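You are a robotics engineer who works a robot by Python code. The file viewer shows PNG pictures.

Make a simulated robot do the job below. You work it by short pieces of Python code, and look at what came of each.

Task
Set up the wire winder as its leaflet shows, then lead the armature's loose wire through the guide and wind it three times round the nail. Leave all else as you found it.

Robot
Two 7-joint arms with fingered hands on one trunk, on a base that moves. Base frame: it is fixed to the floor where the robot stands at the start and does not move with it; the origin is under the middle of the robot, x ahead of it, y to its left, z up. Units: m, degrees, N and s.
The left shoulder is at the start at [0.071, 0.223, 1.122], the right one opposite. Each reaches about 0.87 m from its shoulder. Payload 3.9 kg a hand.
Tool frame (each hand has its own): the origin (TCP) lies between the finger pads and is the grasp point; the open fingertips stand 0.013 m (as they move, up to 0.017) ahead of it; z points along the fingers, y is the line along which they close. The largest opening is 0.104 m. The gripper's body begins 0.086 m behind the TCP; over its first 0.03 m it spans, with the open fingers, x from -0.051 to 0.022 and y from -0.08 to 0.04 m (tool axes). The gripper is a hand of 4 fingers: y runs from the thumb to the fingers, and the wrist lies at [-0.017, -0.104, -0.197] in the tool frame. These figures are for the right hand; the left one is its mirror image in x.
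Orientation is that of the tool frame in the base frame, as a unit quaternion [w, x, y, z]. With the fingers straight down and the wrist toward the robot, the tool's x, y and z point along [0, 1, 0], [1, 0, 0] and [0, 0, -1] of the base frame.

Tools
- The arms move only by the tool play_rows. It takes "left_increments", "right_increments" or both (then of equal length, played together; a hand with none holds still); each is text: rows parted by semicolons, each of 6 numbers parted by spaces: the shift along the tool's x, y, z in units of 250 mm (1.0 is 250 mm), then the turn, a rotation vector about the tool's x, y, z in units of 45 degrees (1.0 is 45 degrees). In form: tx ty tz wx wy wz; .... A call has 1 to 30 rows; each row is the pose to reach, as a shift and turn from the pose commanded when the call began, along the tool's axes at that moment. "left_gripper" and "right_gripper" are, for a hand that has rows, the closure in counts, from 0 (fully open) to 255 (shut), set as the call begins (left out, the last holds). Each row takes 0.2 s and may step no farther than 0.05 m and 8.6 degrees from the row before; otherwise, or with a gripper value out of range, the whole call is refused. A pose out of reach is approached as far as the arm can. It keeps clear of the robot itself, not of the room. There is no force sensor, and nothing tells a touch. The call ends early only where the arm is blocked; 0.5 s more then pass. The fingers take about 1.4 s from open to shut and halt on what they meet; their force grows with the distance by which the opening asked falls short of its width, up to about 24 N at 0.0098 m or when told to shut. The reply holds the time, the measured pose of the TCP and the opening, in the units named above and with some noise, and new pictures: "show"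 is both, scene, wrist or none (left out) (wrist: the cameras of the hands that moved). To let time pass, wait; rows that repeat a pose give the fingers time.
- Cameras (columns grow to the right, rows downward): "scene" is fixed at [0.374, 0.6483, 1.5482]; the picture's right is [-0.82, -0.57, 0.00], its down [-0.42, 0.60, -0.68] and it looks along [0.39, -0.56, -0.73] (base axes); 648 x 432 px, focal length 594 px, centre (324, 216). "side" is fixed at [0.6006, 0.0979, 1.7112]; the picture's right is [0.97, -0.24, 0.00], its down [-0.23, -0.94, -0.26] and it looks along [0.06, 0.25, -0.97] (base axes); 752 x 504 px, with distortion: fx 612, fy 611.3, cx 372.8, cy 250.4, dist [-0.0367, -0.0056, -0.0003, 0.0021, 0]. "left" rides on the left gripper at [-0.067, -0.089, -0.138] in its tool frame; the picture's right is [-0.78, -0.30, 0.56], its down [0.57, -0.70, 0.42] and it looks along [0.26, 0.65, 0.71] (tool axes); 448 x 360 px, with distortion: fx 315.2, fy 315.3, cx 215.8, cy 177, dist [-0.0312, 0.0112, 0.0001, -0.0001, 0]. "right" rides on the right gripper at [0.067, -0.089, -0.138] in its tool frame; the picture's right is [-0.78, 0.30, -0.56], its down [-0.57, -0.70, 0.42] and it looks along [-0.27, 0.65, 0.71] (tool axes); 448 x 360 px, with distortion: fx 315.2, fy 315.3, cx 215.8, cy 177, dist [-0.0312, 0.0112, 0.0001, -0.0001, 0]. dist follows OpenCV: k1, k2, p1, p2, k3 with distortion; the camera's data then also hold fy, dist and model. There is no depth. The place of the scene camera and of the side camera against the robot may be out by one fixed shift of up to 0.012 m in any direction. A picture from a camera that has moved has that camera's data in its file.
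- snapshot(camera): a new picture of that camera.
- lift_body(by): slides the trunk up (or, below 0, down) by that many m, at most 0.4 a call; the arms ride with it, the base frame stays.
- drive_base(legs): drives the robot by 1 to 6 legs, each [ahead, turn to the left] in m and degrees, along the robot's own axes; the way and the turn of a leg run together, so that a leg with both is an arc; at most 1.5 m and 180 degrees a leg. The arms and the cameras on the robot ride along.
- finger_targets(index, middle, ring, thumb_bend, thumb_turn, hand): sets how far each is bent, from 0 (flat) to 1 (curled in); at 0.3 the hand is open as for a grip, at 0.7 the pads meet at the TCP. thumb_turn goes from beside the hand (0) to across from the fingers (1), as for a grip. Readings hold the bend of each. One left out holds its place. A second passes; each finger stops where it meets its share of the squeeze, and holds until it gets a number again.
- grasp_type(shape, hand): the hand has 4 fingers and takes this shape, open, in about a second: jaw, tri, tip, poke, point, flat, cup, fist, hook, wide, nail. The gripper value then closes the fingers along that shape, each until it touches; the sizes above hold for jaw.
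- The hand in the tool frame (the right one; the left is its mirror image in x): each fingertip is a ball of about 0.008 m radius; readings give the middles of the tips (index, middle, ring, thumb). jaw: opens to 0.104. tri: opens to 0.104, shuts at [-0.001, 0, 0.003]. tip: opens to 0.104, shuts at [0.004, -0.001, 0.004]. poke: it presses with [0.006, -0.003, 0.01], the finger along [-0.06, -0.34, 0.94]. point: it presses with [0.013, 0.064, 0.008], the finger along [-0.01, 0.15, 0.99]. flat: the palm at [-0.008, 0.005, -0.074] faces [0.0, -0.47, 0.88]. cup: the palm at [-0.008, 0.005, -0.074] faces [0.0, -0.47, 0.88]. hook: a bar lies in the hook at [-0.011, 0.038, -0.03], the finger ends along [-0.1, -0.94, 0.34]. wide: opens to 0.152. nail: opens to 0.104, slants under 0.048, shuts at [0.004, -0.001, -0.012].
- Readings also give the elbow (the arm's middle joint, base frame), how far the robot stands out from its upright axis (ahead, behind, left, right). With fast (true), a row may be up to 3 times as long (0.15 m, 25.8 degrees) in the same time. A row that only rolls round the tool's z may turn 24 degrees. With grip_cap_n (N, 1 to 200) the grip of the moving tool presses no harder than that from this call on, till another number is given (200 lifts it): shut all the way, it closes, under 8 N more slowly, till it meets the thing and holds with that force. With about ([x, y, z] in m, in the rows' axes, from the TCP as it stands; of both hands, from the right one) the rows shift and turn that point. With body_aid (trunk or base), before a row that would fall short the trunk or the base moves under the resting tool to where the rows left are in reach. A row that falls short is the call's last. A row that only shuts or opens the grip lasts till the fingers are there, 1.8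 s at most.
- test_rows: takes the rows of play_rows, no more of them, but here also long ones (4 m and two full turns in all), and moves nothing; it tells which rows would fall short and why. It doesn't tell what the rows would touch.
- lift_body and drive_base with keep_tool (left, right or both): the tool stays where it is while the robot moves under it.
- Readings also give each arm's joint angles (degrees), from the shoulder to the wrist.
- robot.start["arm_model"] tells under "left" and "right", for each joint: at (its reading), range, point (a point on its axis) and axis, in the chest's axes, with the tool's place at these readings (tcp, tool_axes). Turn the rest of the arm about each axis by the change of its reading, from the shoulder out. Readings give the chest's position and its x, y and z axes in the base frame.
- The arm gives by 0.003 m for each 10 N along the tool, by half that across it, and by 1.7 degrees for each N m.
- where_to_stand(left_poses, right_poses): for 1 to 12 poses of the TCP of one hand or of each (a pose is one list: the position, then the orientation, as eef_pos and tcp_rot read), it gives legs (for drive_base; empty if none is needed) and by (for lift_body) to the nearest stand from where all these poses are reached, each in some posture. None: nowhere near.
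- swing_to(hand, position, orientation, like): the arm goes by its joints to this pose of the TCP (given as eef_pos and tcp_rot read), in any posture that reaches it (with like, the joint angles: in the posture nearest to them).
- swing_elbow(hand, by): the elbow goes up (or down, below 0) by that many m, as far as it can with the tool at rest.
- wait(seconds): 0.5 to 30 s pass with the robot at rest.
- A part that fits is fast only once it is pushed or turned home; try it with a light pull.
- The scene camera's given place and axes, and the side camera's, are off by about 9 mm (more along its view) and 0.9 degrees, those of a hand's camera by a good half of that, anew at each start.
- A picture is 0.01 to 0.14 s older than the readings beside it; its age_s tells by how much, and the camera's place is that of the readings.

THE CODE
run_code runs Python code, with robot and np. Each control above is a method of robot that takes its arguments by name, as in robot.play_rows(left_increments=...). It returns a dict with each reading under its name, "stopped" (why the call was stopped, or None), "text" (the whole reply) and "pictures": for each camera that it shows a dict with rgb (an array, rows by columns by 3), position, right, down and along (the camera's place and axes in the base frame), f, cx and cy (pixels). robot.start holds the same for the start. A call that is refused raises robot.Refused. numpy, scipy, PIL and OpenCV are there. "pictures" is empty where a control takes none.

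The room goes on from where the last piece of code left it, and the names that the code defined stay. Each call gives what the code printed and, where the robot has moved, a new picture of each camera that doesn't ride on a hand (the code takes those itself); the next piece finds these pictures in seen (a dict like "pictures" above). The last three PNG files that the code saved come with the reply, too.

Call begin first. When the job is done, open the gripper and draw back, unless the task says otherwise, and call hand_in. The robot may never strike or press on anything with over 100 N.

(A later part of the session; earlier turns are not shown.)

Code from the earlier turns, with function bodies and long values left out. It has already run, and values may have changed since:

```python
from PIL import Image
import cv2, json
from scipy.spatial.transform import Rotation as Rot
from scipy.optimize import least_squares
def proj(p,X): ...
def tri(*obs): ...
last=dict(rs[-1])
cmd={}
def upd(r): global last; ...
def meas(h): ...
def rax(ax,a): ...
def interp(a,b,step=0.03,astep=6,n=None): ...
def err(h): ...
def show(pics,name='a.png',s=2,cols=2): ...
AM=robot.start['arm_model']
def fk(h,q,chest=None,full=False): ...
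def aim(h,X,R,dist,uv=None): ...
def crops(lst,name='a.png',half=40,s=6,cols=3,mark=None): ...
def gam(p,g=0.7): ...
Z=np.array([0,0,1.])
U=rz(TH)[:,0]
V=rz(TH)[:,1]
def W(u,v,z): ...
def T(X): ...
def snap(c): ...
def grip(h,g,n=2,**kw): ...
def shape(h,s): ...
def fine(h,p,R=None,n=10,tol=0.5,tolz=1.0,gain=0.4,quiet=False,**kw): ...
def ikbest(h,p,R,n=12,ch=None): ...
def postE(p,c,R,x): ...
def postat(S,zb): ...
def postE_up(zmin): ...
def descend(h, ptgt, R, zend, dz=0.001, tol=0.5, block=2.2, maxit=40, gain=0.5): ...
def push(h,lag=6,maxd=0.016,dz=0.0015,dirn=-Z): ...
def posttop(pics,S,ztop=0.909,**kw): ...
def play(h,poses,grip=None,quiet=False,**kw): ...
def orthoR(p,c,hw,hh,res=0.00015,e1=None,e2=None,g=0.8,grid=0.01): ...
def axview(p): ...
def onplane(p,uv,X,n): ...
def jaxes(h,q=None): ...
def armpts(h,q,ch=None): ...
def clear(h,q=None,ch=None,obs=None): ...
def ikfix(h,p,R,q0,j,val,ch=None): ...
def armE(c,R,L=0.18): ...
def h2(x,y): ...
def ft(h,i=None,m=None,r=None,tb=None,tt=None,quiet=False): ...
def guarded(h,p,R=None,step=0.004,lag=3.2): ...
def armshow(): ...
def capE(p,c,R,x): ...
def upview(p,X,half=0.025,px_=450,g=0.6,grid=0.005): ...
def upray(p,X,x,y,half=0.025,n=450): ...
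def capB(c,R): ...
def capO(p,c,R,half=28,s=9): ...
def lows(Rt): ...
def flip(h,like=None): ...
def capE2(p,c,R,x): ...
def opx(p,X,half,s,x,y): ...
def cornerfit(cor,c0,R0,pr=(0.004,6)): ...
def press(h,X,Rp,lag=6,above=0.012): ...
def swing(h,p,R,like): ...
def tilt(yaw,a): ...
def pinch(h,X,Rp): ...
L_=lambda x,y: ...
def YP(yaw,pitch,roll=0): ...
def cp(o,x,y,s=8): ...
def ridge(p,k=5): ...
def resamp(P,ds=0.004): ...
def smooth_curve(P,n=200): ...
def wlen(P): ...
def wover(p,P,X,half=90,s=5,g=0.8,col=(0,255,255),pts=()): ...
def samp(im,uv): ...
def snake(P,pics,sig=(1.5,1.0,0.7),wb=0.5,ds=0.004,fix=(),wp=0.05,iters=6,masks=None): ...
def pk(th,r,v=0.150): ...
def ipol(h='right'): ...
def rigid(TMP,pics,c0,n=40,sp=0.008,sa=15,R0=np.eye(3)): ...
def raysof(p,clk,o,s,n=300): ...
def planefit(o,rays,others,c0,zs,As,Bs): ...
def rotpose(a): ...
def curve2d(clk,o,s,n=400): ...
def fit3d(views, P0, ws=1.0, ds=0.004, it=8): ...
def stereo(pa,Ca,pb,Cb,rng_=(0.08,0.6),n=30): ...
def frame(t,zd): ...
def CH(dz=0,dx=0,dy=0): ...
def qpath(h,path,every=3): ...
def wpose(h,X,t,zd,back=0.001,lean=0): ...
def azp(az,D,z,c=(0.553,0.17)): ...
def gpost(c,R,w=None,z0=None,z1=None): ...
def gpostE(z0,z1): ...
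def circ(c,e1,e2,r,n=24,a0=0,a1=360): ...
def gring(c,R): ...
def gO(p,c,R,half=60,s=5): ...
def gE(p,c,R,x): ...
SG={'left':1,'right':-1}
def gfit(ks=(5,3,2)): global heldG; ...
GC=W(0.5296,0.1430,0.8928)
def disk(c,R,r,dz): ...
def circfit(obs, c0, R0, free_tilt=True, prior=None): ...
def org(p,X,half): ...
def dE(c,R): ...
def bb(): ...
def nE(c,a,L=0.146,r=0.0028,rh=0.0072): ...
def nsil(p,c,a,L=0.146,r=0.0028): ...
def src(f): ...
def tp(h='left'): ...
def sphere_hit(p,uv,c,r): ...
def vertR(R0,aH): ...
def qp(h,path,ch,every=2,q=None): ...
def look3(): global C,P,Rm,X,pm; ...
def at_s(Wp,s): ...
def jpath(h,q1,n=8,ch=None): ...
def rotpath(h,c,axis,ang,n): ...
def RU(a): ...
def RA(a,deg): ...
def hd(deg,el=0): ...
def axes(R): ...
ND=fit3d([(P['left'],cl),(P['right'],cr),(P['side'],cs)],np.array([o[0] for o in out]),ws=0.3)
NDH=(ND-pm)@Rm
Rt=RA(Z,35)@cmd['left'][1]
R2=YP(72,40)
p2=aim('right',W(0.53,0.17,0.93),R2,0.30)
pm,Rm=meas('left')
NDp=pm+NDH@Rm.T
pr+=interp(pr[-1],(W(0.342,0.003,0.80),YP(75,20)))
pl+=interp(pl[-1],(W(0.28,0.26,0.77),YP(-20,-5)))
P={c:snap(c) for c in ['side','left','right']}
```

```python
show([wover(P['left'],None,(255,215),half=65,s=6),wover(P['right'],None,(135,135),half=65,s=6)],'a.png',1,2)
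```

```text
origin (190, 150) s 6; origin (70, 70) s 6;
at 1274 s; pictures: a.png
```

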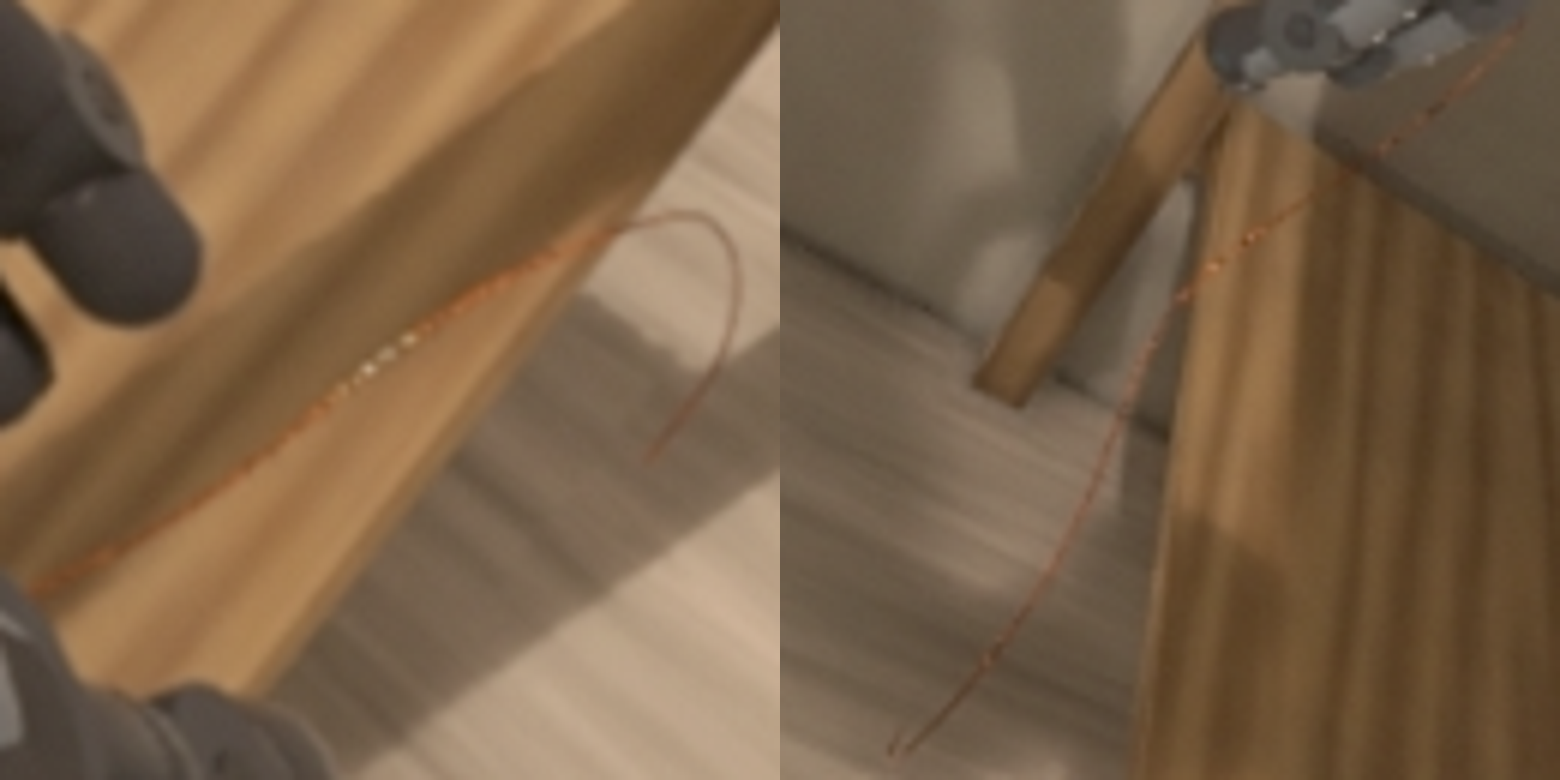

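```python
cl=curve2d([(648,464),(680,419),(712,372),(732,322),(739,275),(728,238),(703,217),(670,216),(610,232),(540,264),(470,300),(408,340),(340,392),(280,446),(200,500),(110,555),(35,596)],(190,150),6)
cr=curve2d([(x-780,y) for x,y in [(893,752),(906,753),(945,710),(988,660),(1045,580),(1090,495),(1122,420),(1152,345),(1183,295),(1213,266),(1250,238),(1315,197),(1385,149),(1445,100),(1500,50)]],(70,70),6)
out=stereo(P['left'],cl[int(0):],P['right'],cr,rng_=(0.15,0.45),n=24)
for X,d,i in out: print(T(X),round(d,1),i)
```

```text
[0.3239 0.2275 0.5772] 0.2 6
[0.3212 0.2193 0.5847] 0.1 4
[0.3184 0.2113 0.5919] 0.1 2
[0.3166 0.2034 0.5997] 0.1 2
[0.3161 0.1966 0.6077] 0.2 6
[0.3163 0.1913 0.6182] 0.1 16
[0.3159 0.1904 0.6358] 0.1 41
[0.3182 0.1948 0.6443] 0.1 62
[0.3199 0.2006 0.6502] 0.1 80
[0.3211 0.2071 0.6555] 0.1 97
[0.3218 0.2133 0.6606] 0.1 113
[0.3222 0.2195 0.6658] 0.1 129
[0.3226 0.226  0.6706] 0.1 145
[0.3226 0.2322 0.6748] 0.1 159
[0.3226 0.2383 0.6786] 0.1 172
[0.3222 0.2448 0.6824] 0.1 185
[0.3226 0.2511 0.6838] 0.1 194
[0.323  0.2572 0.6855] 0.1 203
[0.3237 0.2635 0.6882] 0.1 214
[0.3246 0.2692 0.691 ] 0.1 224
[0.3261 0.2752 0.6927] 0.1 232
[0.3283 0.2816 0.6938] 0.1 240
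[0.3304 0.2876 0.695 ] 0.2 248
[0.3329 0.294  0.6962] 0.2 255
at 1274 s; pictures: none, as the robot has not moved
```

```python
WF=fit3d([(P['left'],cl),(P['right'],cr)],np.array([o[0] for o in out]),ws=0.5)
for s in (0,0.02,0.04,0.05,0.06,0.07,0.08,0.09,0.1,0.11,0.12,0.15): 
    X,t=at_s(WF,s); print(s,T(X),T(t).round(2))
def tpose(h,X,t,zd,lean,zc=0.001):
    t,z=frame(t,zd); x=-t if h=='left' else t; R=np.stack([x,np.cross(z,x),z],1)@rax((0,1,0),-lean if h=='left' else lean)
    return np.array(X)-R@np.array([0.0005*(1 if h=='left' else -1),0,zc]),R
XW,tW=at_s(WF,0.105)
pw,Rw=tpose('left',XW,tW,-Z,20); print(T(pw),axes(Rw))
pl=interp(cmd['left'],(pw-Rw[:,2]*0.06,Rw)); pl+=interp(pl[-1],(pw,Rw)); qpath('left',pl,2)
```

```text
rms px 0.09
0 [0.3242 0.2275 0.5773] [ 0.27  0.73 -0.63]
0.02 [0.319  0.2132 0.5902] [ 0.23  0.71 -0.66]
0.04 [0.3163 0.1992 0.6042] [ 0.03  0.64 -0.77]
0.05 [0.3163 0.1937 0.6124] [ 0.    0.44 -0.9 ]
0.06 [0.3161 0.1905 0.6219] [ 0.02  0.18 -0.98]
0.07 [0.3161 0.1901 0.6319] [-0.06 -0.1  -0.99]
0.08 [0.3174 0.1928 0.6413] [-0.19 -0.47 -0.86]
0.09 [0.3194 0.1989 0.6489] [-0.19 -0.71 -0.68]
0.1 [0.321  0.2065 0.6552] [-0.12 -0.78 -0.62]
0.11 [0.3219 0.2143 0.6614] [-0.07 -0.78 -0.62]
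0.12 [0.3224 0.2221 0.6676] [-0.03 -0.79 -0.62]
0.15 [0.3225 0.2478 0.6828] [-0.   -0.93 -0.37]
[0.3214 0.2096 0.6591] [[0.11, 0.94, 0.31], [0.99, -0.12, 0.0], [0.04, 0.31, -0.95]]
0 [-13.  65. -66. 101. -44. -34. 104.] 0.0 0.169
2 [-10.  51. -69.  94. -40. -50.  96.] 0.0 0.152
4 [ -6.  41. -70.  80. -43. -54.  99.] 0.0 0.138
5 [ -5.  38. -71.  72. -45. -50. 104.] 0.0 0.136
at 1274 s; pictures: none, as the robot has not moved
```

```python
pl=interp(cmd['left'],(pw-Rw[:,2]*0.06,Rw)); pl+=interp(pl[-1],(pw-Rw[:,2]*0.02,Rw),step=0.015)
play('left',pl,grip=170)
Pa={c:snap(c) for c in ['left','right']}
fine('left',pw,Rw,n=4,step=0.01)
P={c:snap(c) for c in ['left','right']}
show([wover(p[c],WF,XW,half=h_,s=270/h_,pts=[XW]) for p in (Pa,P) for c,h_ in (('left',80),('right',45))],'a.png',1,2)
```

```text
left uvz [0.3211 0.2042 0.6791] err mm [0.5 0.7 1. ] deg [ 0.1 -0.3 -0.2] w 0.0357
left uvz [0.3214 0.2096 0.6593] off [ 0.  -0.   0.2] [-0.05 -0.24 -0.37] w 0.0357 it 1
origin (150, 166) s 3.375; origin (70, 118) s 6.0; origin (129, 155) s 3.375; origin (70, 119) s 6.0;
at 1277 s; pictures: scene, side, a.png
```

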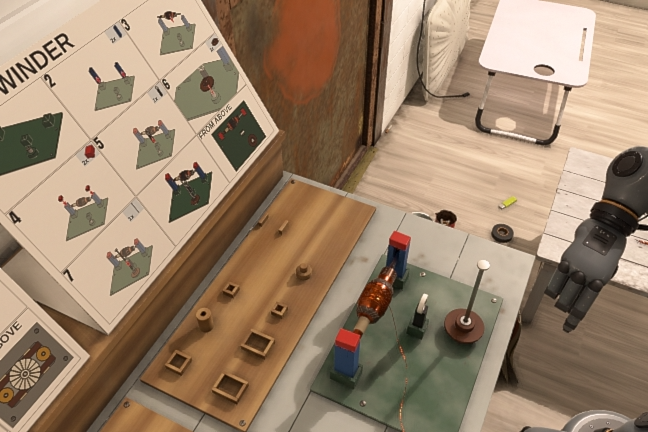

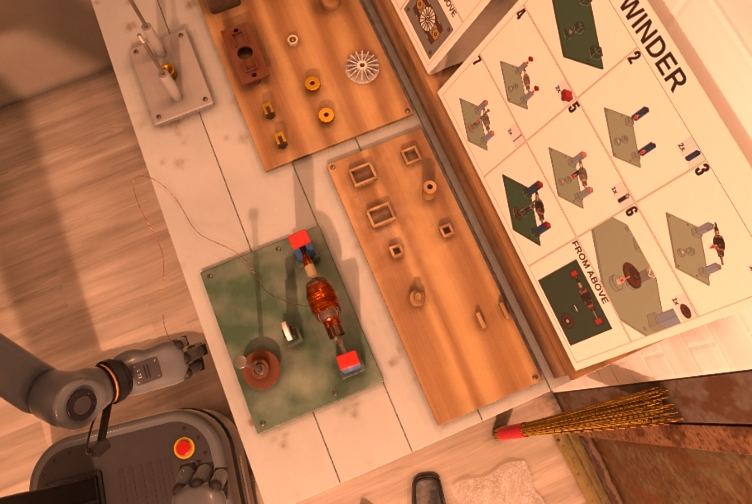

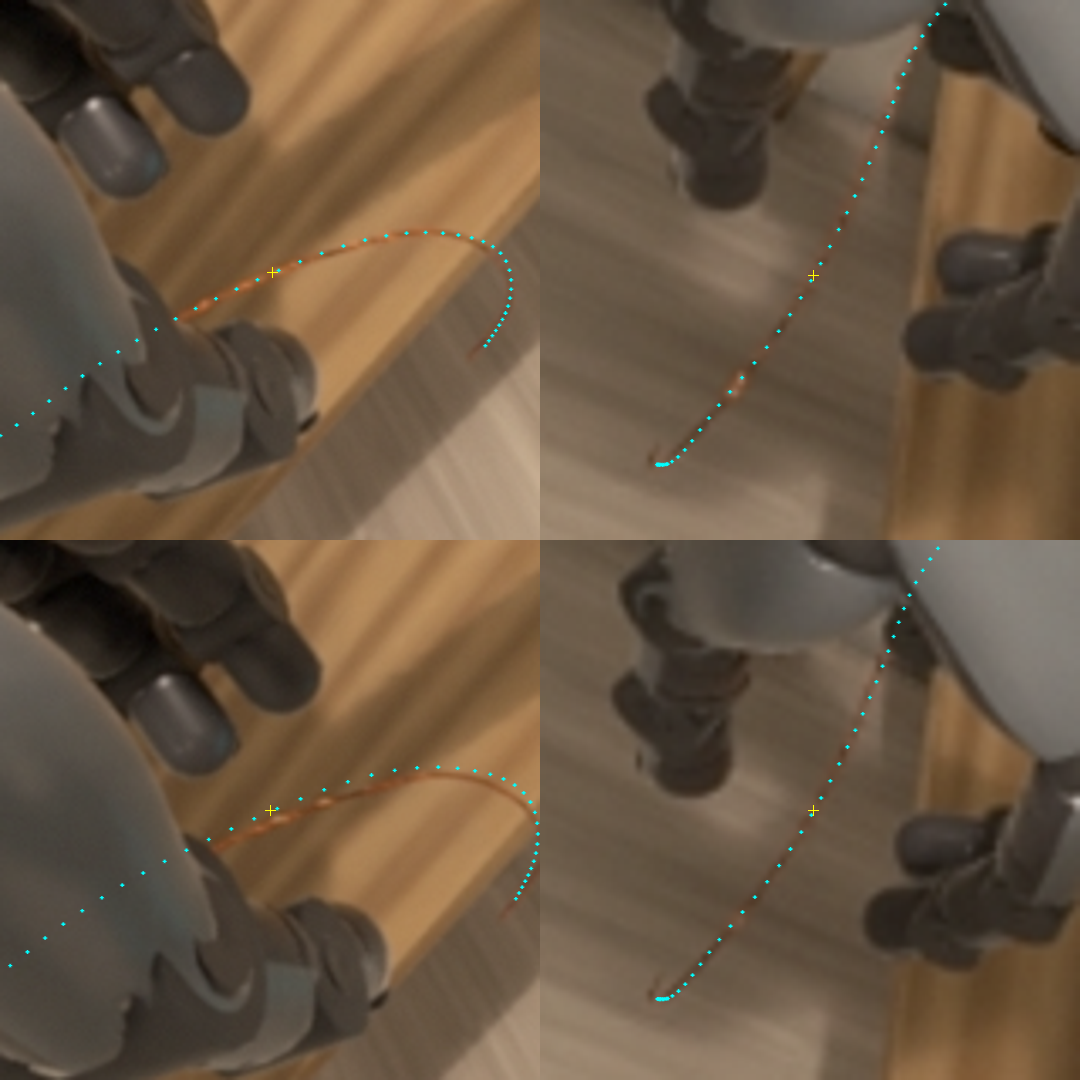

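```python
P={c:snap(c) for c in ['left','right']}
seg=np.array([at_s(WF,s)[0] for s in np.arange(0.075,0.126,0.004)])
seg2=snake(seg,[P['left'],P['right']]); pm,Rm=meas('left')
print(((seg2-pm)@Rm*1000).round(1)); 
show([wover(P['left'],seg2,XW,half=60,s=5),wover(P['right'],seg2,XW,half=30,s=10)],'a.png',1,2)
```

```text
[[-22.7  -1.7  17.6]
 [-19.6  -1.2  15.5]
 [-16.5  -0.7  13.5]
 [-13.3  -0.4  11.5]
 [-10.2  -0.1   9.5]
 [ -7.    0.1   7.4]
 [ -3.8   0.2   5.4]
 [ -0.5   0.2   3.4]
 [  2.8   0.1   1.4]
 [  6.2  -0.1  -0.5]
 [  9.7  -0.4  -2.4]
 [ 13.4  -0.7  -4.2]
 [ 17.2  -1.2  -6. ]]
origin (149, 175) s 5; origin (85, 134) s 10;
at 1277 s; pictures: a.png
```

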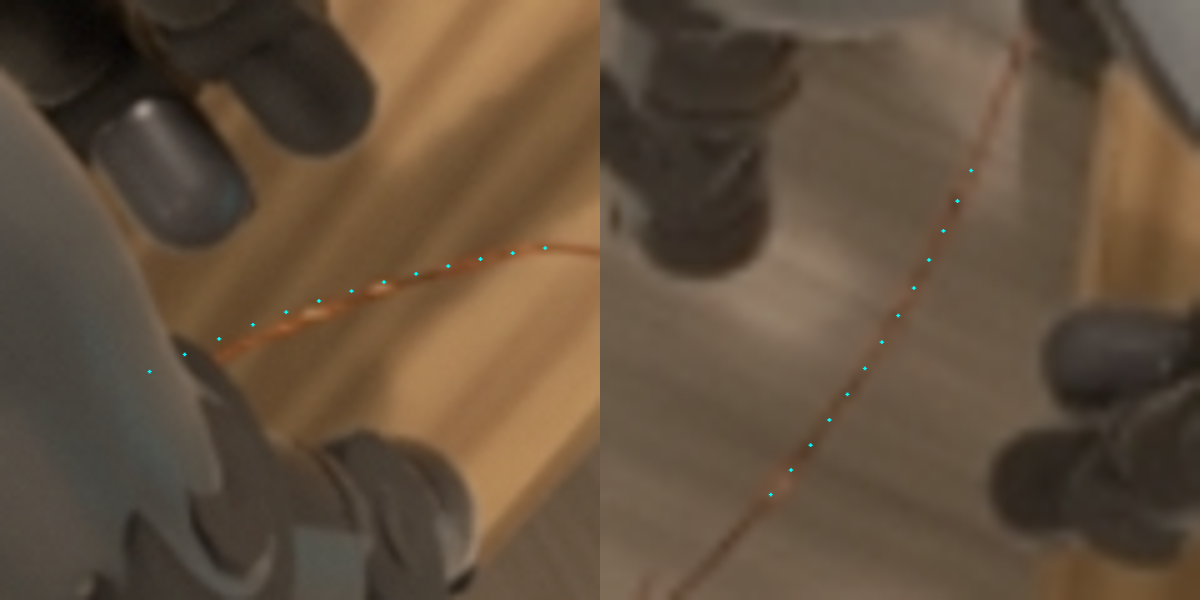

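```python
XW=pm+Rm@np.array([0.0,0.0,0.0042]); tW=Rm@np.array([-0.87,0,0.49])
pw,Rw=tpose('left',XW,tW,-Z,17,zc=0.0)
fine('left',pw,Rw,n=4,step=0.004,astep=3); print(last['left_joint angles'])
grip('left',222,3,grip_cap_n=6); print(tp())
Pa={c:snap(c) for c in ['left','right']}
grip('left',255,7,grip_cap_n=6); print(tp())
P={c:snap(c) for c in ['left','right']}
show([wover(p[c],None,XW,half=h_,s=270/h_,pts=[XW]) for p in (Pa,P) for c,h_ in (('left',100),('right',55))],'a.png',1,2)
```

```text
left uvz [0.3209 0.2104 0.6549] off [-0.6 -0.1 -0.2] [-0.07  0.28 -0.13] w 0.0357 it 3
[-3.1, 30.8, -73.0, 65.2, -43.9, -61.0, 95.4]
[[-7.9, 16.2, 3.8], [11.0, 13.6, 3.6], [-0.7, -16.3, 3.5]]
[[-6.9, 4.5, 3.4], [11.3, 0.0, 4.6], [0.7, -3.2, 3.0]]
origin (109, 136) s 2.7; origin (59, 110) s 4.909090909090909; origin (109, 136) s 2.7; origin (59, 110) s 4.909090909090909;
at 1284 s; pictures: scene, side, a.png
```

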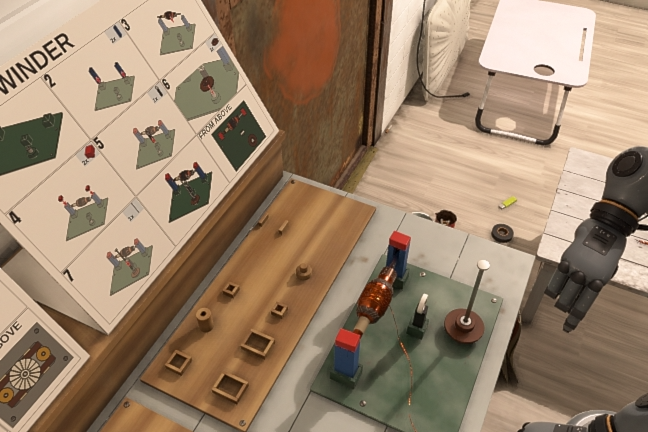

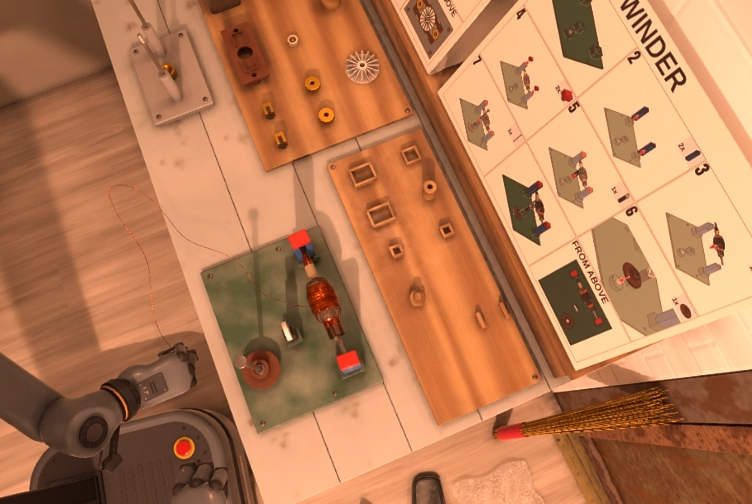

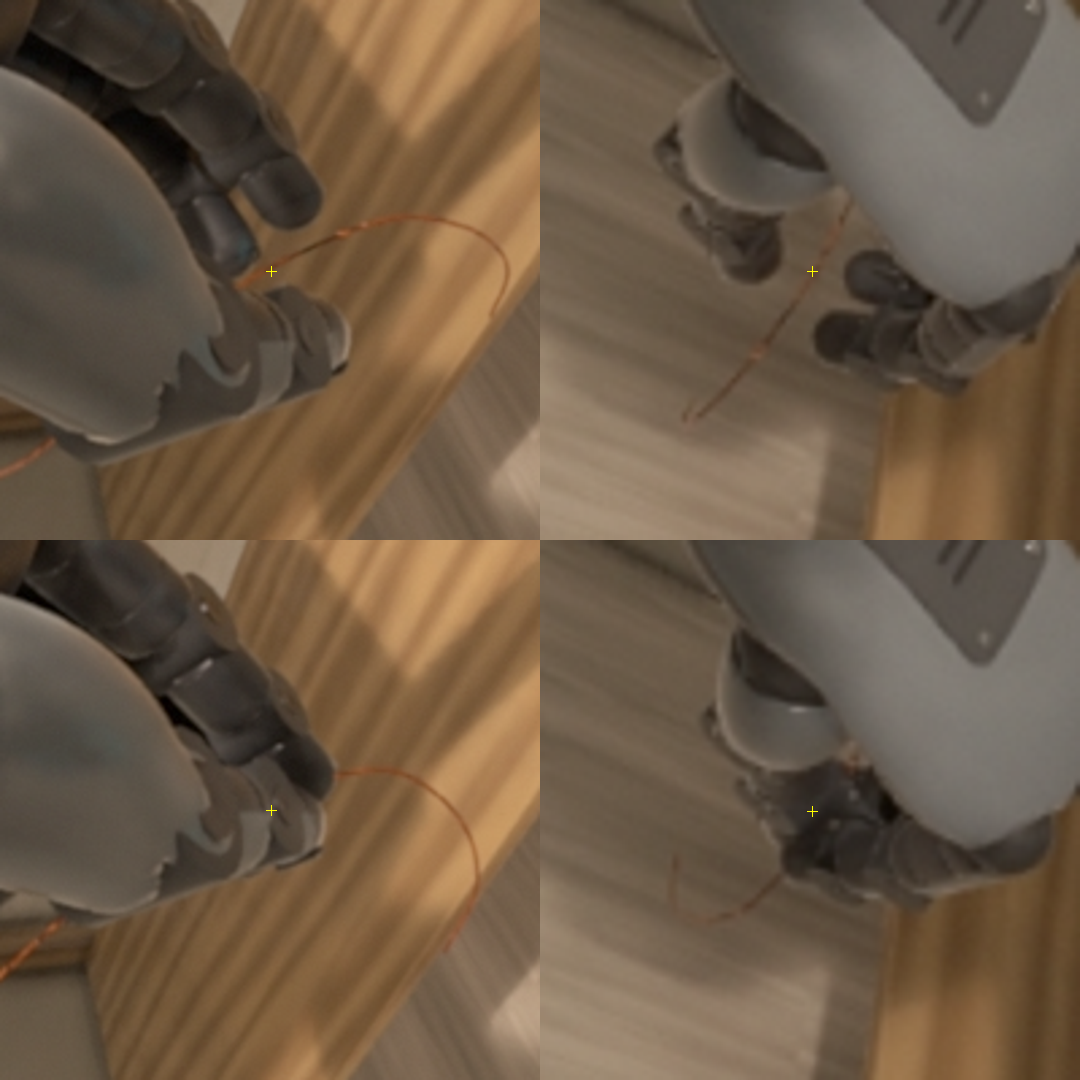

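```python
L=[P['left']]
R1=YP(10,0)
pl=interp(cmd['left'],(W(0.33,0.19,0.78),RA(U,8)@YP(0,0)),step=0.02,astep=4); qpath('left',pl,3)
play('left',pl); L.append(snap('left')); print(tp())
pl=interp(cmd['left'],(W(0.36,0.20,0.92),R1),step=0.02,astep=4); qpath('left',pl,3)
play('left',pl); L.append(snap('left')); print(tp())
upd(robot.wait(seconds=3)); L.append(snap('left')); print(tp())
crops([(p,(255,250)) for p in L],'a.png',half=75,s=3,cols=4)
```

```text
0 [ -4.  34. -72.  72. -43. -61.  95.] 0.0 0.137
3 [ -9.  44. -67.  91. -39. -59.  95.] 0.0 0.137
6 [-12.  53. -63. 105. -34. -57.  96.] 0.0 0.156
left uvz [0.3304 0.1911 0.7823] err mm [0.4 1.1 2.3] deg [-0.1  0.  -0.1] w 0.0
[[-6.9, 4.5, 3.4], [10.1, -0.6, 2.8], [0.1, -1.5, 3.1]]
0 [-14.  54. -61. 109. -32. -57.  95.] 0.0 0.163
3 [-16.  60. -57. 121. -27. -61.  95.] 0.0 0.16
6 [-18.  66. -51. 131. -21. -64.  96.] 0.0 0.165
7 [-19.  68. -49. 134. -19. -65.  96.] 0.0 0.167
left uvz [0.3604 0.1981 0.9221] err mm [ 0.4 -1.9  2.1] deg [-0.2 -0.2 -0.2] w 0.0
[[-6.9, 4.5, 3.4], [10.1, -0.6, 2.8], [0.1, -1.5, 3.1]]
[[-6.9, 4.5, 3.4], [10.1, -0.6, 2.8], [0.1, -1.5, 3.1]]
crop origin 180 175; crop origin 180 175; crop origin 180 175; crop origin 180 175;
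at 1291 s; pictures: scene, side, a.png
```

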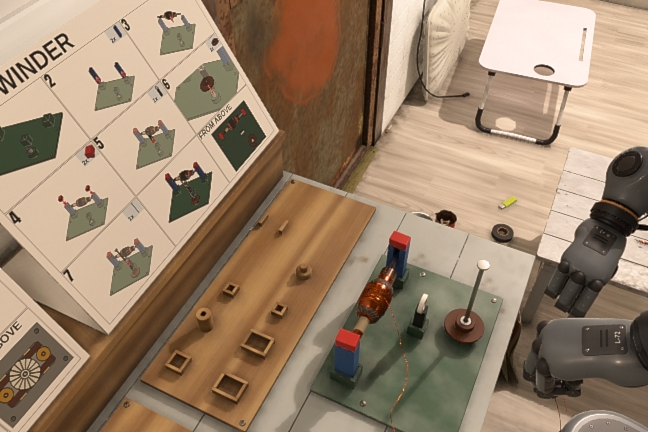

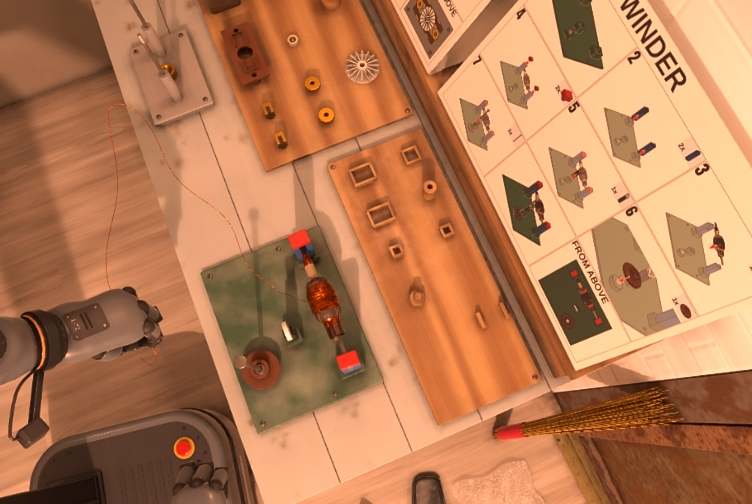

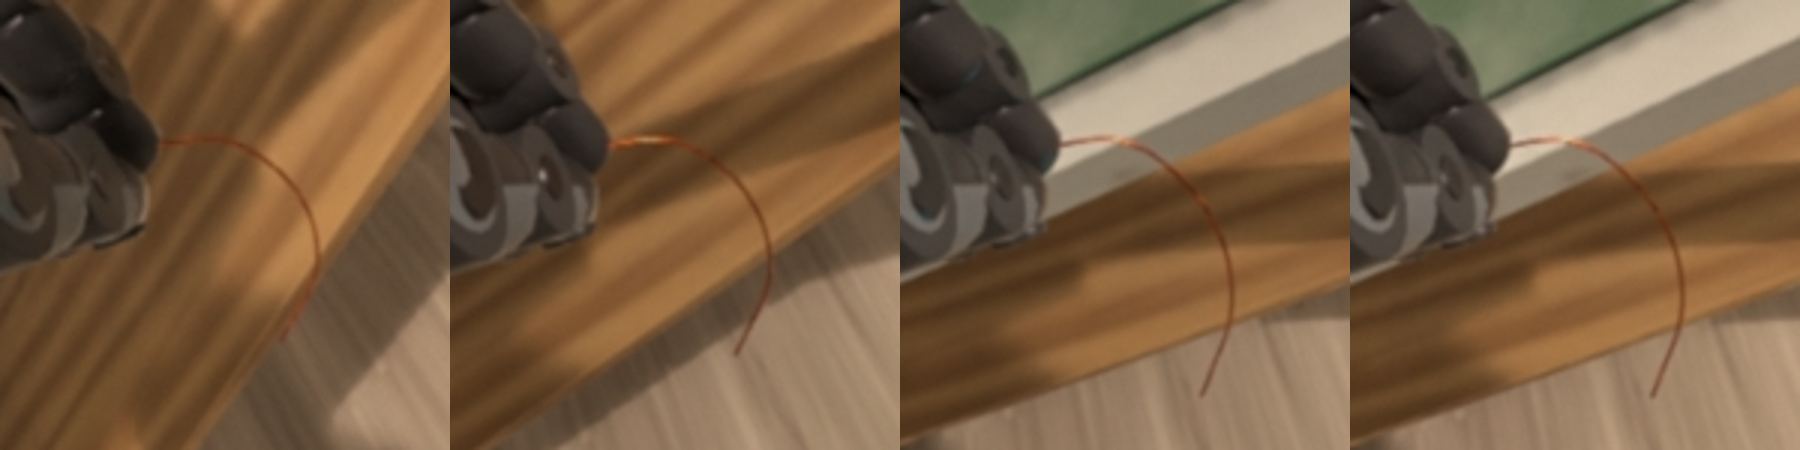

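```python
R2=YP(72,35); p2=aim('right',W(0.335,0.19,0.88),R2,0.29); print(T(p2))
pr=interp(cmd['right'],(p2,R2)); play('right',pr)
P={c:snap(c) for c in ['side','left','right']}
C=W(0.335,0.19,0.885)
show([wover(P['left'],None,(265,262),half=56,s=5),wover(P['right'],None,C,half=56,s=5),wover(P['side'],None,(148,350),half=28,s=10)],'a.png',1,3)
```

```text
[0.361  0.0647 0.9364]
right uvz [0.3613 0.0671 0.9357] err mm [ 0.2  2.3 -0.7] deg [-0.2  0.1  0.1] w 0.0287
origin (209, 206) s 5; origin (59, 125) s 5; origin (120, 322) s 10;
at 1293 s; pictures: scene, side, a.png
```

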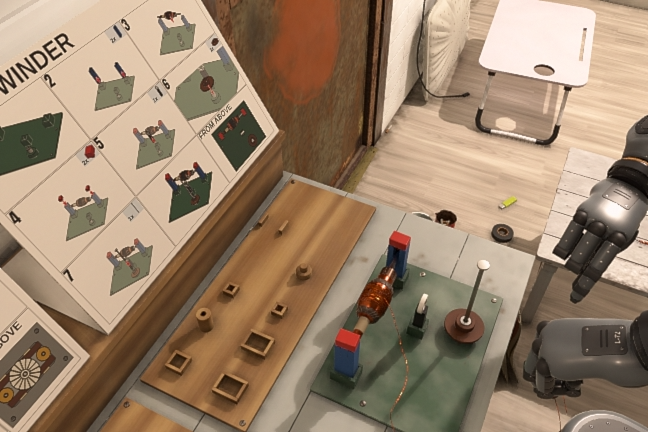

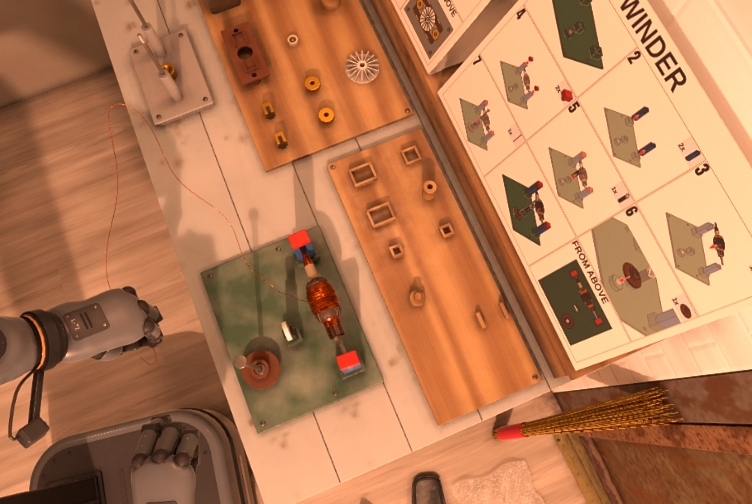

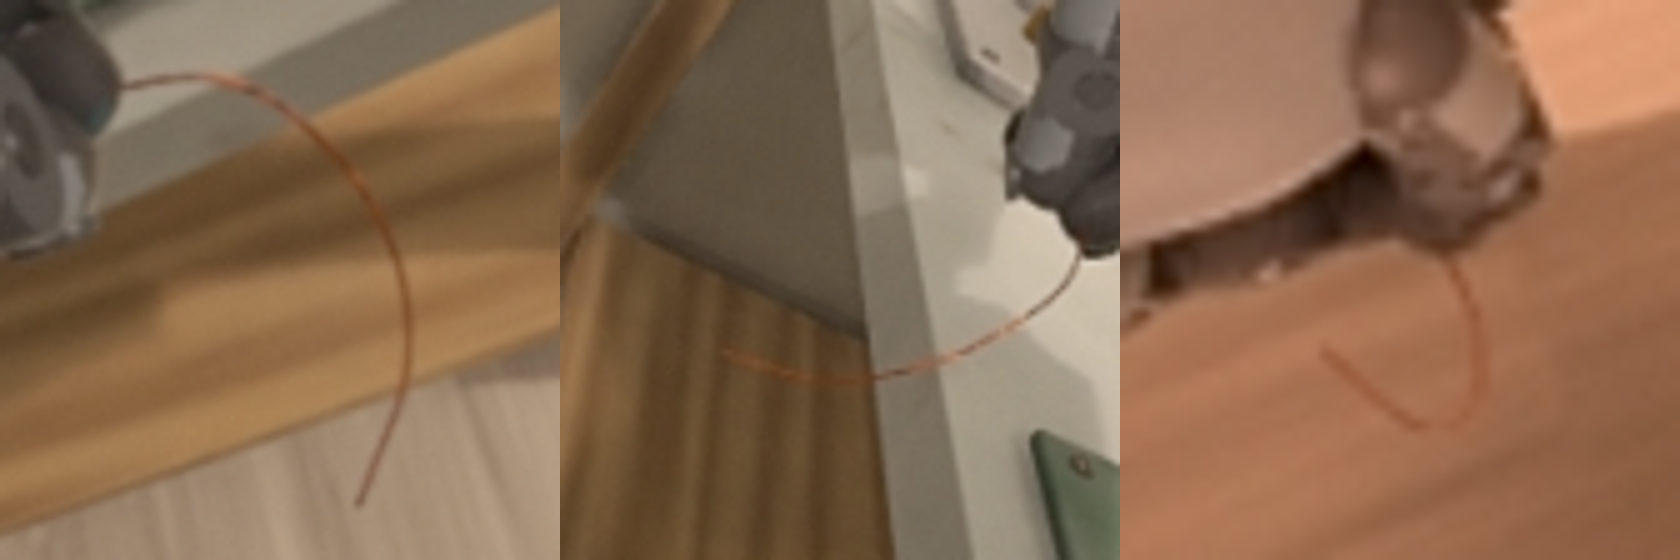

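```python
cl=curve2d([(359,504),(380,458),(400,405),(409,345),(405,290),(387,232),(358,180),(320,137),(275,101),(228,80),(185,75),(150,80),(122,87)],(209,206),5)
cr=curve2d([(x-560,y) for x,y in [(724,352),(770,369),(820,380),(875,378),(930,365),(980,345),(1020,322),(1055,294),(1075,268),(1081,256)]],(59,125),5)
cs=curve2d([(x-1120,y) for x,y in [(1322,347),(1355,377),(1390,410),(1420,427),(1450,425),(1474,405),(1483,360),(1475,310),(1455,270),(1447,255)]],(120,322),10)
def pairfit(pa,ca,pb,cb,extra=(),n=14,ws=0.3):
    ia=np.linspace(0,len(ca)-1,n).astype(int); ib=np.linspace(0,len(cb)-1,n).astype(int)
    P0=np.array([tri((pa,ca[i]),(pb,cb[j]))[0] for i,j in zip(ia,ib)])
    return fit3d([(pa,ca),(pb,cb)]+list(extra),P0,ws=ws,it=14)
ND=pairfit(P['left'],cl,P['right'],cr,[(P['side'],cs)])
pm,Rm=meas('left')
def lst(ND,ds=0.01):
    pm,Rm=meas('left')
    for s in np.arange(0,wlen(ND)+0.002,ds):
        X,t=at_s(ND,s); print(round(s,3),T(X),T(t).round(2),(Rm.T@(X-pm)*1000).round(1),(Rm.T@t).round(2))
    print(wlen(ND))
lst(ND); NDH=(ND-pm)@Rm
```

```text
rms px 0.21
0.0 [0.3265 0.1934 0.861 ] [-0.41  0.8  -0.43] [  1.3 -34.7  60.7] [ 0.86 -0.27  0.43]
0.01 [0.3308 0.1856 0.8655] [-0.48  0.73 -0.49] [ -7.1 -31.7  56.1] [ 0.8  -0.35  0.49]
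0.02 [0.336  0.1789 0.8709] [-0.55  0.59 -0.59] [-14.6 -27.8  50.8] [ 0.67 -0.44  0.59]
0.03 [0.3417 0.1741 0.8775] [-0.58  0.37 -0.72] [-20.4 -23.   44.2] [ 0.47 -0.51  0.72]
0.04 [0.3474 0.1714 0.8852] [-0.57  0.17 -0.81] [-24.  -17.7  36.5] [ 0.26 -0.53  0.81]
0.05 [0.3529 0.1708 0.8934] [-0.54 -0.05 -0.84] [-25.5 -12.4  28.3] [ 0.04 -0.54  0.84]
0.06 [0.3581 0.1726 0.9018] [-0.48 -0.32 -0.82] [-24.7  -7.   19.9] [-0.24 -0.53  0.82]
0.07 [0.3621 0.1774 0.9094] [-0.27 -0.68 -0.68] [-20.6  -2.2  12.3] [-0.63 -0.38  0.68]
0.08 [0.3631 0.1839 0.9139] [-0.02 -0.88 -0.48] [-14.3  -0.2   7.8] [-0.86 -0.17  0.48]
0.07804352973320584
at 1293 s; pictures: none, as the robot has not moved
```

```python
def chain(pts):
    out=[]
    for (a,ra),(b,rb) in zip(pts[:-1],pts[1:]):
        a,b=np.array(a,float),np.array(b,float); n=max(2,int(np.linalg.norm(a-b)/8)+1)
        for f in np.linspace(0,1,n): out.append(np.r_[a*(1-f)+b*f,ra*(1-f)+rb*f])
    return out
HM_=np.array(chain([((-7,4.5,3.4),8),((-9,19,-11),9),((-12,38,-33),11),((-14,33,-78),13)])+chain([((10,0,3),8),((11,17,-10),9),((11,40,-33),11),((10,35,-80),13)])
 +chain([((30,-6,-60),8),((31,5,-44),9),((33,30,-42),11),((33,30,-82),13)])+chain([((0,-2,3),8),((0,-12,-18),10),((0,-30,-45),14),((-3,-45,-75),22),((0,-55,-100),28)])
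 +chain([((10,0,-100),38),((12,-35,-125),40),((15,-70,-150),42)])+chain([((-67,-89,-138),26),((-10,-80,-165),12)]))/1000
pm,Rm=meas('left')
def hover(p,h,M,X,half,s):
    pm,Rm=meas(h); c=proj(p,X); x0,y0=int(round(c[0]))-half,int(round(c[1]))-half
    im=np.array(Image.fromarray(gam(p,0.7)['rgb']).crop((x0,y0,x0+2*half,y0+2*half)).resize((int(2*half*s),int(2*half*s)),Image.BICUBIC))
    for m in M:
        Xw=pm+Rm@(m[:3]*[SG[h],1,1]); z=(Xw-p['position'])@np.array(p['along'])
        if z<0.05: continue
        q=(proj(p,Xw)-[x0,y0]+.5)*s; cv2.circle(im,(int(q[0]),int(q[1])),int(m[3]/z*p['f']*s),(0,255,0),1,cv2.LINE_AA)
    return im
show([hover(P['right'],'left',HM_,pm+Z*0.04,90,3),hover(snap('scene'),'left',HM_,pm+Z*0.06,67,4),hover(P['side'],'left',HM_,pm+Z*0.08-U*0.04,90,3)],'a.png',1,3)
```

```text
at 1293 s; pictures: a.png
```

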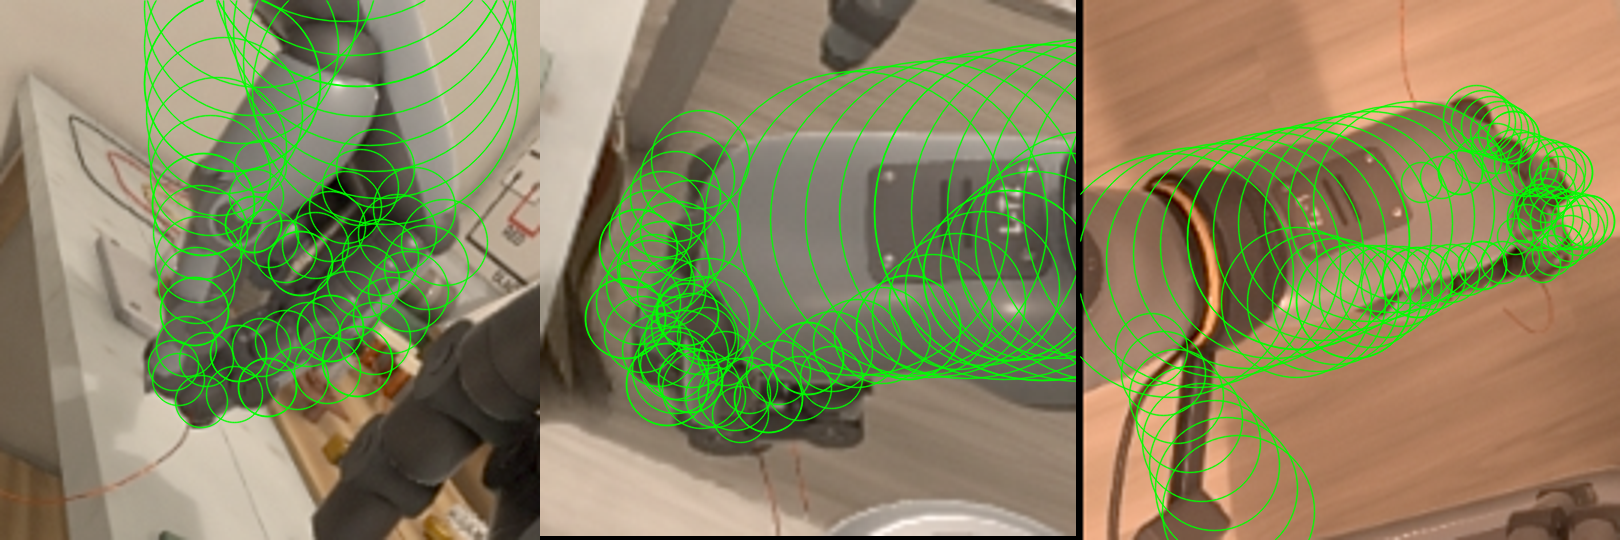

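```python
def TT(X): X=np.asarray(X); return np.stack([X@U,X@V,X[...,2]],-1)
def dcap(Q,a,b,r):
    a,b=np.array(a),np.array(b); d=b-a; f=np.clip((Q-a)@d/(d@d),0,1); return np.linalg.norm(Q-a-f[:,None]*d,axis=1)-r
def dbox(Q,lo,hi): return np.linalg.norm(Q-np.clip(Q,lo,hi),axis=1)
def dists(Xw,ring=True):
    Q=TT(Xw); o={}
    o['arm']=np.minimum.reduce([dcap(Q,(0.59,0.15,0.889),(0.59,0.18,0.889),0.019),dcap(Q,(0.59,0.12,0.889),(0.59,0.21,0.889),0.0105),dcap(Q,(0.59,0.08,0.889),(0.59,0.24,0.889),0.005)])
    o['post']=np.minimum(dbox(Q,(0.579,0.064,0.82),(0.601,0.085,0.922)),dbox(Q,(0.579,0.238,0.82),(0.601,0.259,0.922)))
    o['nail']=np.minimum(dcap(Q,(0.4729,0.1156,0.85),(0.4729,0.1156,0.973),0.005),dcap(Q,(0.4729,0.1156,0.971),(0.4729,0.1156,0.972),0.011))
    if ring:
        d=Q-[0.5296,0.143,0.8928]; rr=np.hypot(d[:,1],d[:,2]); o['guide']=np.minimum(np.hypot(np.maximum(abs(d[:,0])-0.0033,0),np.maximum(np.maximum(rr-0.0123,0.007-rr),0)),dbox(Q,(0.52,0.133,0.82),(0.539,0.153,0.88)))
    o['plate']=np.minimum(dbox(Q,(0.42,-0.06,0.76),(1,1.3,0.826)),dbox(Q,(0.446,0.089,0.82),(0.5,0.143,0.852)))
    return o
def hclear(h,p,R,M=None,det=False):
    M=HM_ if M is None else M
    o=dists(p+(M[:,:3]*[SG[h],1,1])@R.T); o={k:(v-M[:,3]).min() for k,v in o.items()}
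    return {k:round(v*1000) for k,v in o.items()} if det else min(o.values())
print(GC,T(GC))
def align(a,b):
    w=np.cross(a,b); return Rot.from_rotvec(w/(np.linalg.norm(w)+1e-12)*np.arctan2(np.linalg.norm(w),a@b)).as_matrix()
rg=np.array(AM['left']['range'])
x0,t0=at_s(NDH,0.004); Rv=YP(107,0)
res=[]
for hdg in (160,180,200):
  for el in (0,-20):
    d=hd(hdg,el); R0=align(Rv@t0,d)@Rv
    for sp in (-120,-90,-60,-30,0,30,60):
        R=RA(d,sp)@R0; p=GC-R@x0
        nd=p+NDH@R.T; o=dists(nd,ring=False); nc=min(v.min() for v in o.values()); hc_=hclear('left',p,R)
        if nc>0.002 and hc_>0.004:
            c=ikbest('left',p,R,n=5,ch=CH(-0.05))
            print(hdg,el,sp,T(p).round(3),'z',T(R[:,2]).round(2),'y',T(R[:,1]).round(2),round(nc*1000),round(hc_*1000),[(round(m),q.astype(int).tolist()) for m,q in c[:1]])
```

```text
[0.5034 0.218  0.8928] [0.5296 0.143  0.8928]
160 0 -60 [0.549 0.095 0.937] z [-0.13  0.96 -0.24] y [0.4  0.27 0.87] 23 13 []
160 0 -30 [0.558 0.121 0.95 ] z [-0.21  0.74 -0.64] y [0.54 0.63 0.56] 19 33 [(3, [26, -20, -3, 69, 84, 107, -126])]
160 0 0 [0.568 0.15  0.948] z [-0.34  0.36 -0.87] y [0.6  0.8  0.09] 13 28 [(14, [81, 38, -100, 69, -113, 101, -77])]
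160 0 30 [0.577 0.173 0.931] z [-0.5  -0.08 -0.86] y [ 0.57  0.72 -0.4 ] 3 9 [(29, [68, 54, -83, 69, -104, 86, -98])]
160 -20 -60 [0.532 0.094 0.94 ] z [-0.06  0.97 -0.25] y [0.04 0.25 0.97] 29 32 []
160 -20 -30 [0.535 0.12  0.956] z [ 0.02  0.76 -0.65] y [0.27 0.62 0.73] 27 25 [(3, [92, 4, -138, 77, 97, -112, 162])]
160 -20 0 [0.545 0.148 0.959] z [-0.01  0.38 -0.92] y [0.49 0.81 0.33] 25 36 [(11, [84, 40, -105, 86, -120, 104, -47])]
160 -20 30 [0.558 0.173 0.947] z [-0.14 -0.05 -0.99] y [ 0.65  0.75 -0.13] 19 31 [(40, [78, 64, -97, 96, -116, 75, -67])]
180 0 -30 [0.564 0.138 0.951] z [-0.45  0.56 -0.7 ] y [0.29 0.83 0.48] 12 32 [(3, [86, 7, -134, 51, 104, -112, 128])]
180 0 0 [0.564 0.168 0.946] z [-0.45  0.14 -0.88] y [0.29 0.96 0.  ] 10 28 [(23, [90, 36, -121, 60, -82, 92, -71])]
180 -20 -60 [0.546 0.105 0.946] z [-0.34  0.86 -0.38] y [-0.03  0.39  0.92] 24 9 []
180 -20 -30 [0.542 0.132 0.959] z [-0.2   0.63 -0.75] y [0.08 0.78 0.63] 24 37 [(3, [89, 7, -140, 43, -79, 112, -46])]
180 -20 0 [0.543 0.162 0.957] z [-0.12  0.22 -0.97] y [0.24 0.95 0.19] 22 44 [(14, [83, 44, -104, 81, -108, 101, -43])]
180 -20 30 [0.549 0.187 0.941] z [-0.12 -0.24 -0.96] y [ 0.4   0.87 -0.27] 19 31 [(32, [56, 68, -71, 96, -118, 83, -63])]
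200 0 -30 [0.562 0.155 0.951] z [-0.59  0.31 -0.74] y [-0.03  0.91  0.41] 14 36 []
200 0 0 [0.552 0.182 0.944] z [-0.44 -0.1  -0.89] y [-0.06  1.   -0.08] 14 32 [(18, [81, 44, -108, 59, -82, 97, -61])]
200 -20 -60 [0.555 0.118 0.951] z [-0.56  0.67 -0.49] y [-0.18  0.48  0.86] 23 8 []
200 -20 -30 [0.542 0.145 0.96 ] z [-0.34  0.44 -0.83] y [-0.18  0.84  0.52] 25 44 [(3, [88, 11, -144, 37, -63, 112, -44])]
200 -20 0 [0.534 0.173 0.953] z [-0.14  0.05 -0.99] y [-0.06  1.    0.06] 24 44 [(3, [63, 52, -82, 101, 71, -112, 164])]
200 -20 30 [0.533 0.197 0.934] z [-0.01 -0.39 -0.92] y [ 0.14  0.91 -0.38] 22 29 [(37, [51, 73, -68, 98, -112, 78, -49])]
200 -20 60 [0.539 0.209 0.907] z [ 0.02 -0.76 -0.65] y [ 0.37  0.61 -0.7 ] 16 4 [(33, [-3, 34, -6, 111, 41, -82, 99])]
at 1293 s; pictures: none, as the robot has not moved
```

```python
print(last['chest position'],last['left_joint angles'])
def needle_pt(NDH,f):
    if f>=0: return at_s(NDH,f)
    x,t=at_s(NDH,0.0); return x-t*f,t
def plan(NDH,fs,qinit,ch,obl=25,cl=0.012,wsm=0.12):
    NP=[needle_pt(NDH,f) for f in fs]; ss=np.r_[0,np.cumsum(np.linalg.norm(np.diff(NDH,axis=0),axis=1))]
    Mx=HM_[::2]
    def one(q,k):
        p,R=fk('left',q,ch); x,t=NP[k]; r=list((p+R@x-GC)*1000*2)
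        ang=np.degrees(np.arccos(np.clip(-(R@t)@U,-1,1))); lim=obl if fs[k]<0.012 else obl+15
        r+=[max(0,ang-lim)*0.8,ang*0.03]
        o=dists(p+Mx[:,:3]@R.T)
        for v in o.values(): r.append(max(0,cl-(v-Mx[:,3]).min())*1000*1.0)
        o=dists(p+NDH@R.T,ring=False)
        for v in o.values(): r.append(max(0,0.006-v.min())*1000)
        r+=list(np.maximum(0,22-np.minimum(q-rg[:,0],rg[:,1]-q))*0.3)
        return np.array(r)
    n=len(fs)
    def f(z):
        Q=z.reshape(n,7); return np.concatenate([one(Q[k],k) for k in range(n)]+[np.diff(Q,axis=0).ravel()*wsm])
    m=len(one(qinit[0],0)); S=np.zeros((n*m+(n-1)*7,n*7),int)
    for k in range(n): S[k*m:(k+1)*m,k*7:(k+1)*7]=1
    for k in range(n-1):
        for j in range(7): S[n*m+k*7+j,k*7+j]=1; S[n*m+k*7+j,(k+1)*7+j]=1
    from scipy.optimize._numdiff import approx_derivative,group_columns
    from scipy.sparse import csr_matrix
    S=csr_matrix(S); g=group_columns(S)
    s=least_squares(f,np.array(qinit,float).ravel(),jac=lambda z:approx_derivative(f,z,abs_step=1e-3,sparsity=(S,g)).toarray(),max_nfev=60)
    Q=s.x.reshape(n,7); out=[]
    for k in range(n):
        p,R=fk('left',Q[k],ch); x,t=NP[k]; d=T(R@t)
        print(fs[k],Q[k].round(0).astype(int).tolist(),T(p).round(3),'z',T(R[:,2]).round(2),'y',T(R[:,1]).round(2),'hd/el',round(np.degrees(np.arctan2(d[1],d[0]))%360),round(np.degrees(np.arcsin(d[2]))),hclear('left',p,R,det=True),round(np.linalg.norm(p+R@x-GC)*1000,1)); out.append((p,R))
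    print('cost',s.cost); return Q,out
import time; t0_=time.time()
fs=[-0.012,0,0.01,0.02,0.03,0.04,0.05,0.06,0.068]
Q,PATH=plan(NDH,fs,[np.array([5,45,-20,111,41,-82,110.])]*len(fs),CH(-0.05)); print(time.time()-t0_)
```

```text
[0.0002, -0.0006, 1.3639] [-18.9, 68.8, -49.5, 134.1, -18.8, -64.7, 96.8]
-0.012 [15, 48, -28, 109, 37, -89, 100] [0.57  0.191 0.938] z [-0.14 -0.42 -0.9 ] y [ 0.58  0.7  -0.42] hd/el 172 -24 {'arm': 20, 'post': 14, 'nail': 89, 'guide': 53, 'plate': 99} 0.0
0 [15, 49, -29, 110, 37, -90, 98] [0.562 0.19  0.933] z [-0.17 -0.4  -0.9 ] y [ 0.6   0.68 -0.41] hd/el 169 -23 {'arm': 19, 'post': 11, 'nail': 81, 'guide': 46, 'plate': 95} 0.0
0.01 [15, 50, -30, 110, 36, -89, 94] [0.557 0.188 0.931] z [-0.21 -0.35 -0.91] y [ 0.67  0.63 -0.39] hd/el 170 -23 {'arm': 19, 'post': 12, 'nail': 75, 'guide': 41, 'plate': 93} 0.0
0.02 [14, 51, -31, 112, 36, -84, 87] [0.554 0.185 0.928] z [-0.22 -0.31 -0.92] y [ 0.77  0.53 -0.36] hd/el 172 -28 {'arm': 18, 'post': 13, 'nail': 68, 'guide': 36, 'plate': 90} 0.0
0.03 [15, 53, -34, 112, 35, -81, 79] [0.551 0.18  0.925] z [-0.25 -0.23 -0.94] y [ 0.86  0.4  -0.33] hd/el 177 -34 {'arm': 16, 'post': 20, 'nail': 61, 'guide': 30, 'plate': 85} 0.0
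0.04 [18, 53, -38, 112, 34, -81, 70] [0.55  0.174 0.922] z [-0.28 -0.1  -0.96] y [ 0.93  0.24 -0.29] hd/el 177 -38 {'arm': 14, 'post': 26, 'nail': 52, 'guide': 24, 'plate': 80} 0.0
0.05 [23, 53, -44, 111, 32, -83, 60] [0.549 0.166 0.919] z [-0.29  0.11 -0.95] y [ 0.96  0.06 -0.28] hd/el 172 -40 {'arm': 12, 'post': 43, 'nail': 40, 'guide': 16, 'plate': 75} 0.1
0.06 [30, 52, -53, 109, 30, -84, 43] [0.549 0.156 0.916] z [-0.23  0.38 -0.9 ] y [ 0.91 -0.23 -0.33] hd/el 163 -39 {'arm': 10, 'post': 27, 'nail': 27, 'guide': 10, 'plate': 68} 0.5
0.068 [33, 51, -58, 109, 28, -85, 35] [0.546 0.152 0.912] z [-0.16  0.52 -0.84] y [ 0.86 -0.35 -0.38] hd/el 172 -41 {'arm': 8, 'post': 11, 'nail': 17, 'guide': 5, 'plate': 62} 1.5
cost 48.61299796871499
7.109951734542847
at 1293 s; pictures: none, as the robot has not moved
```

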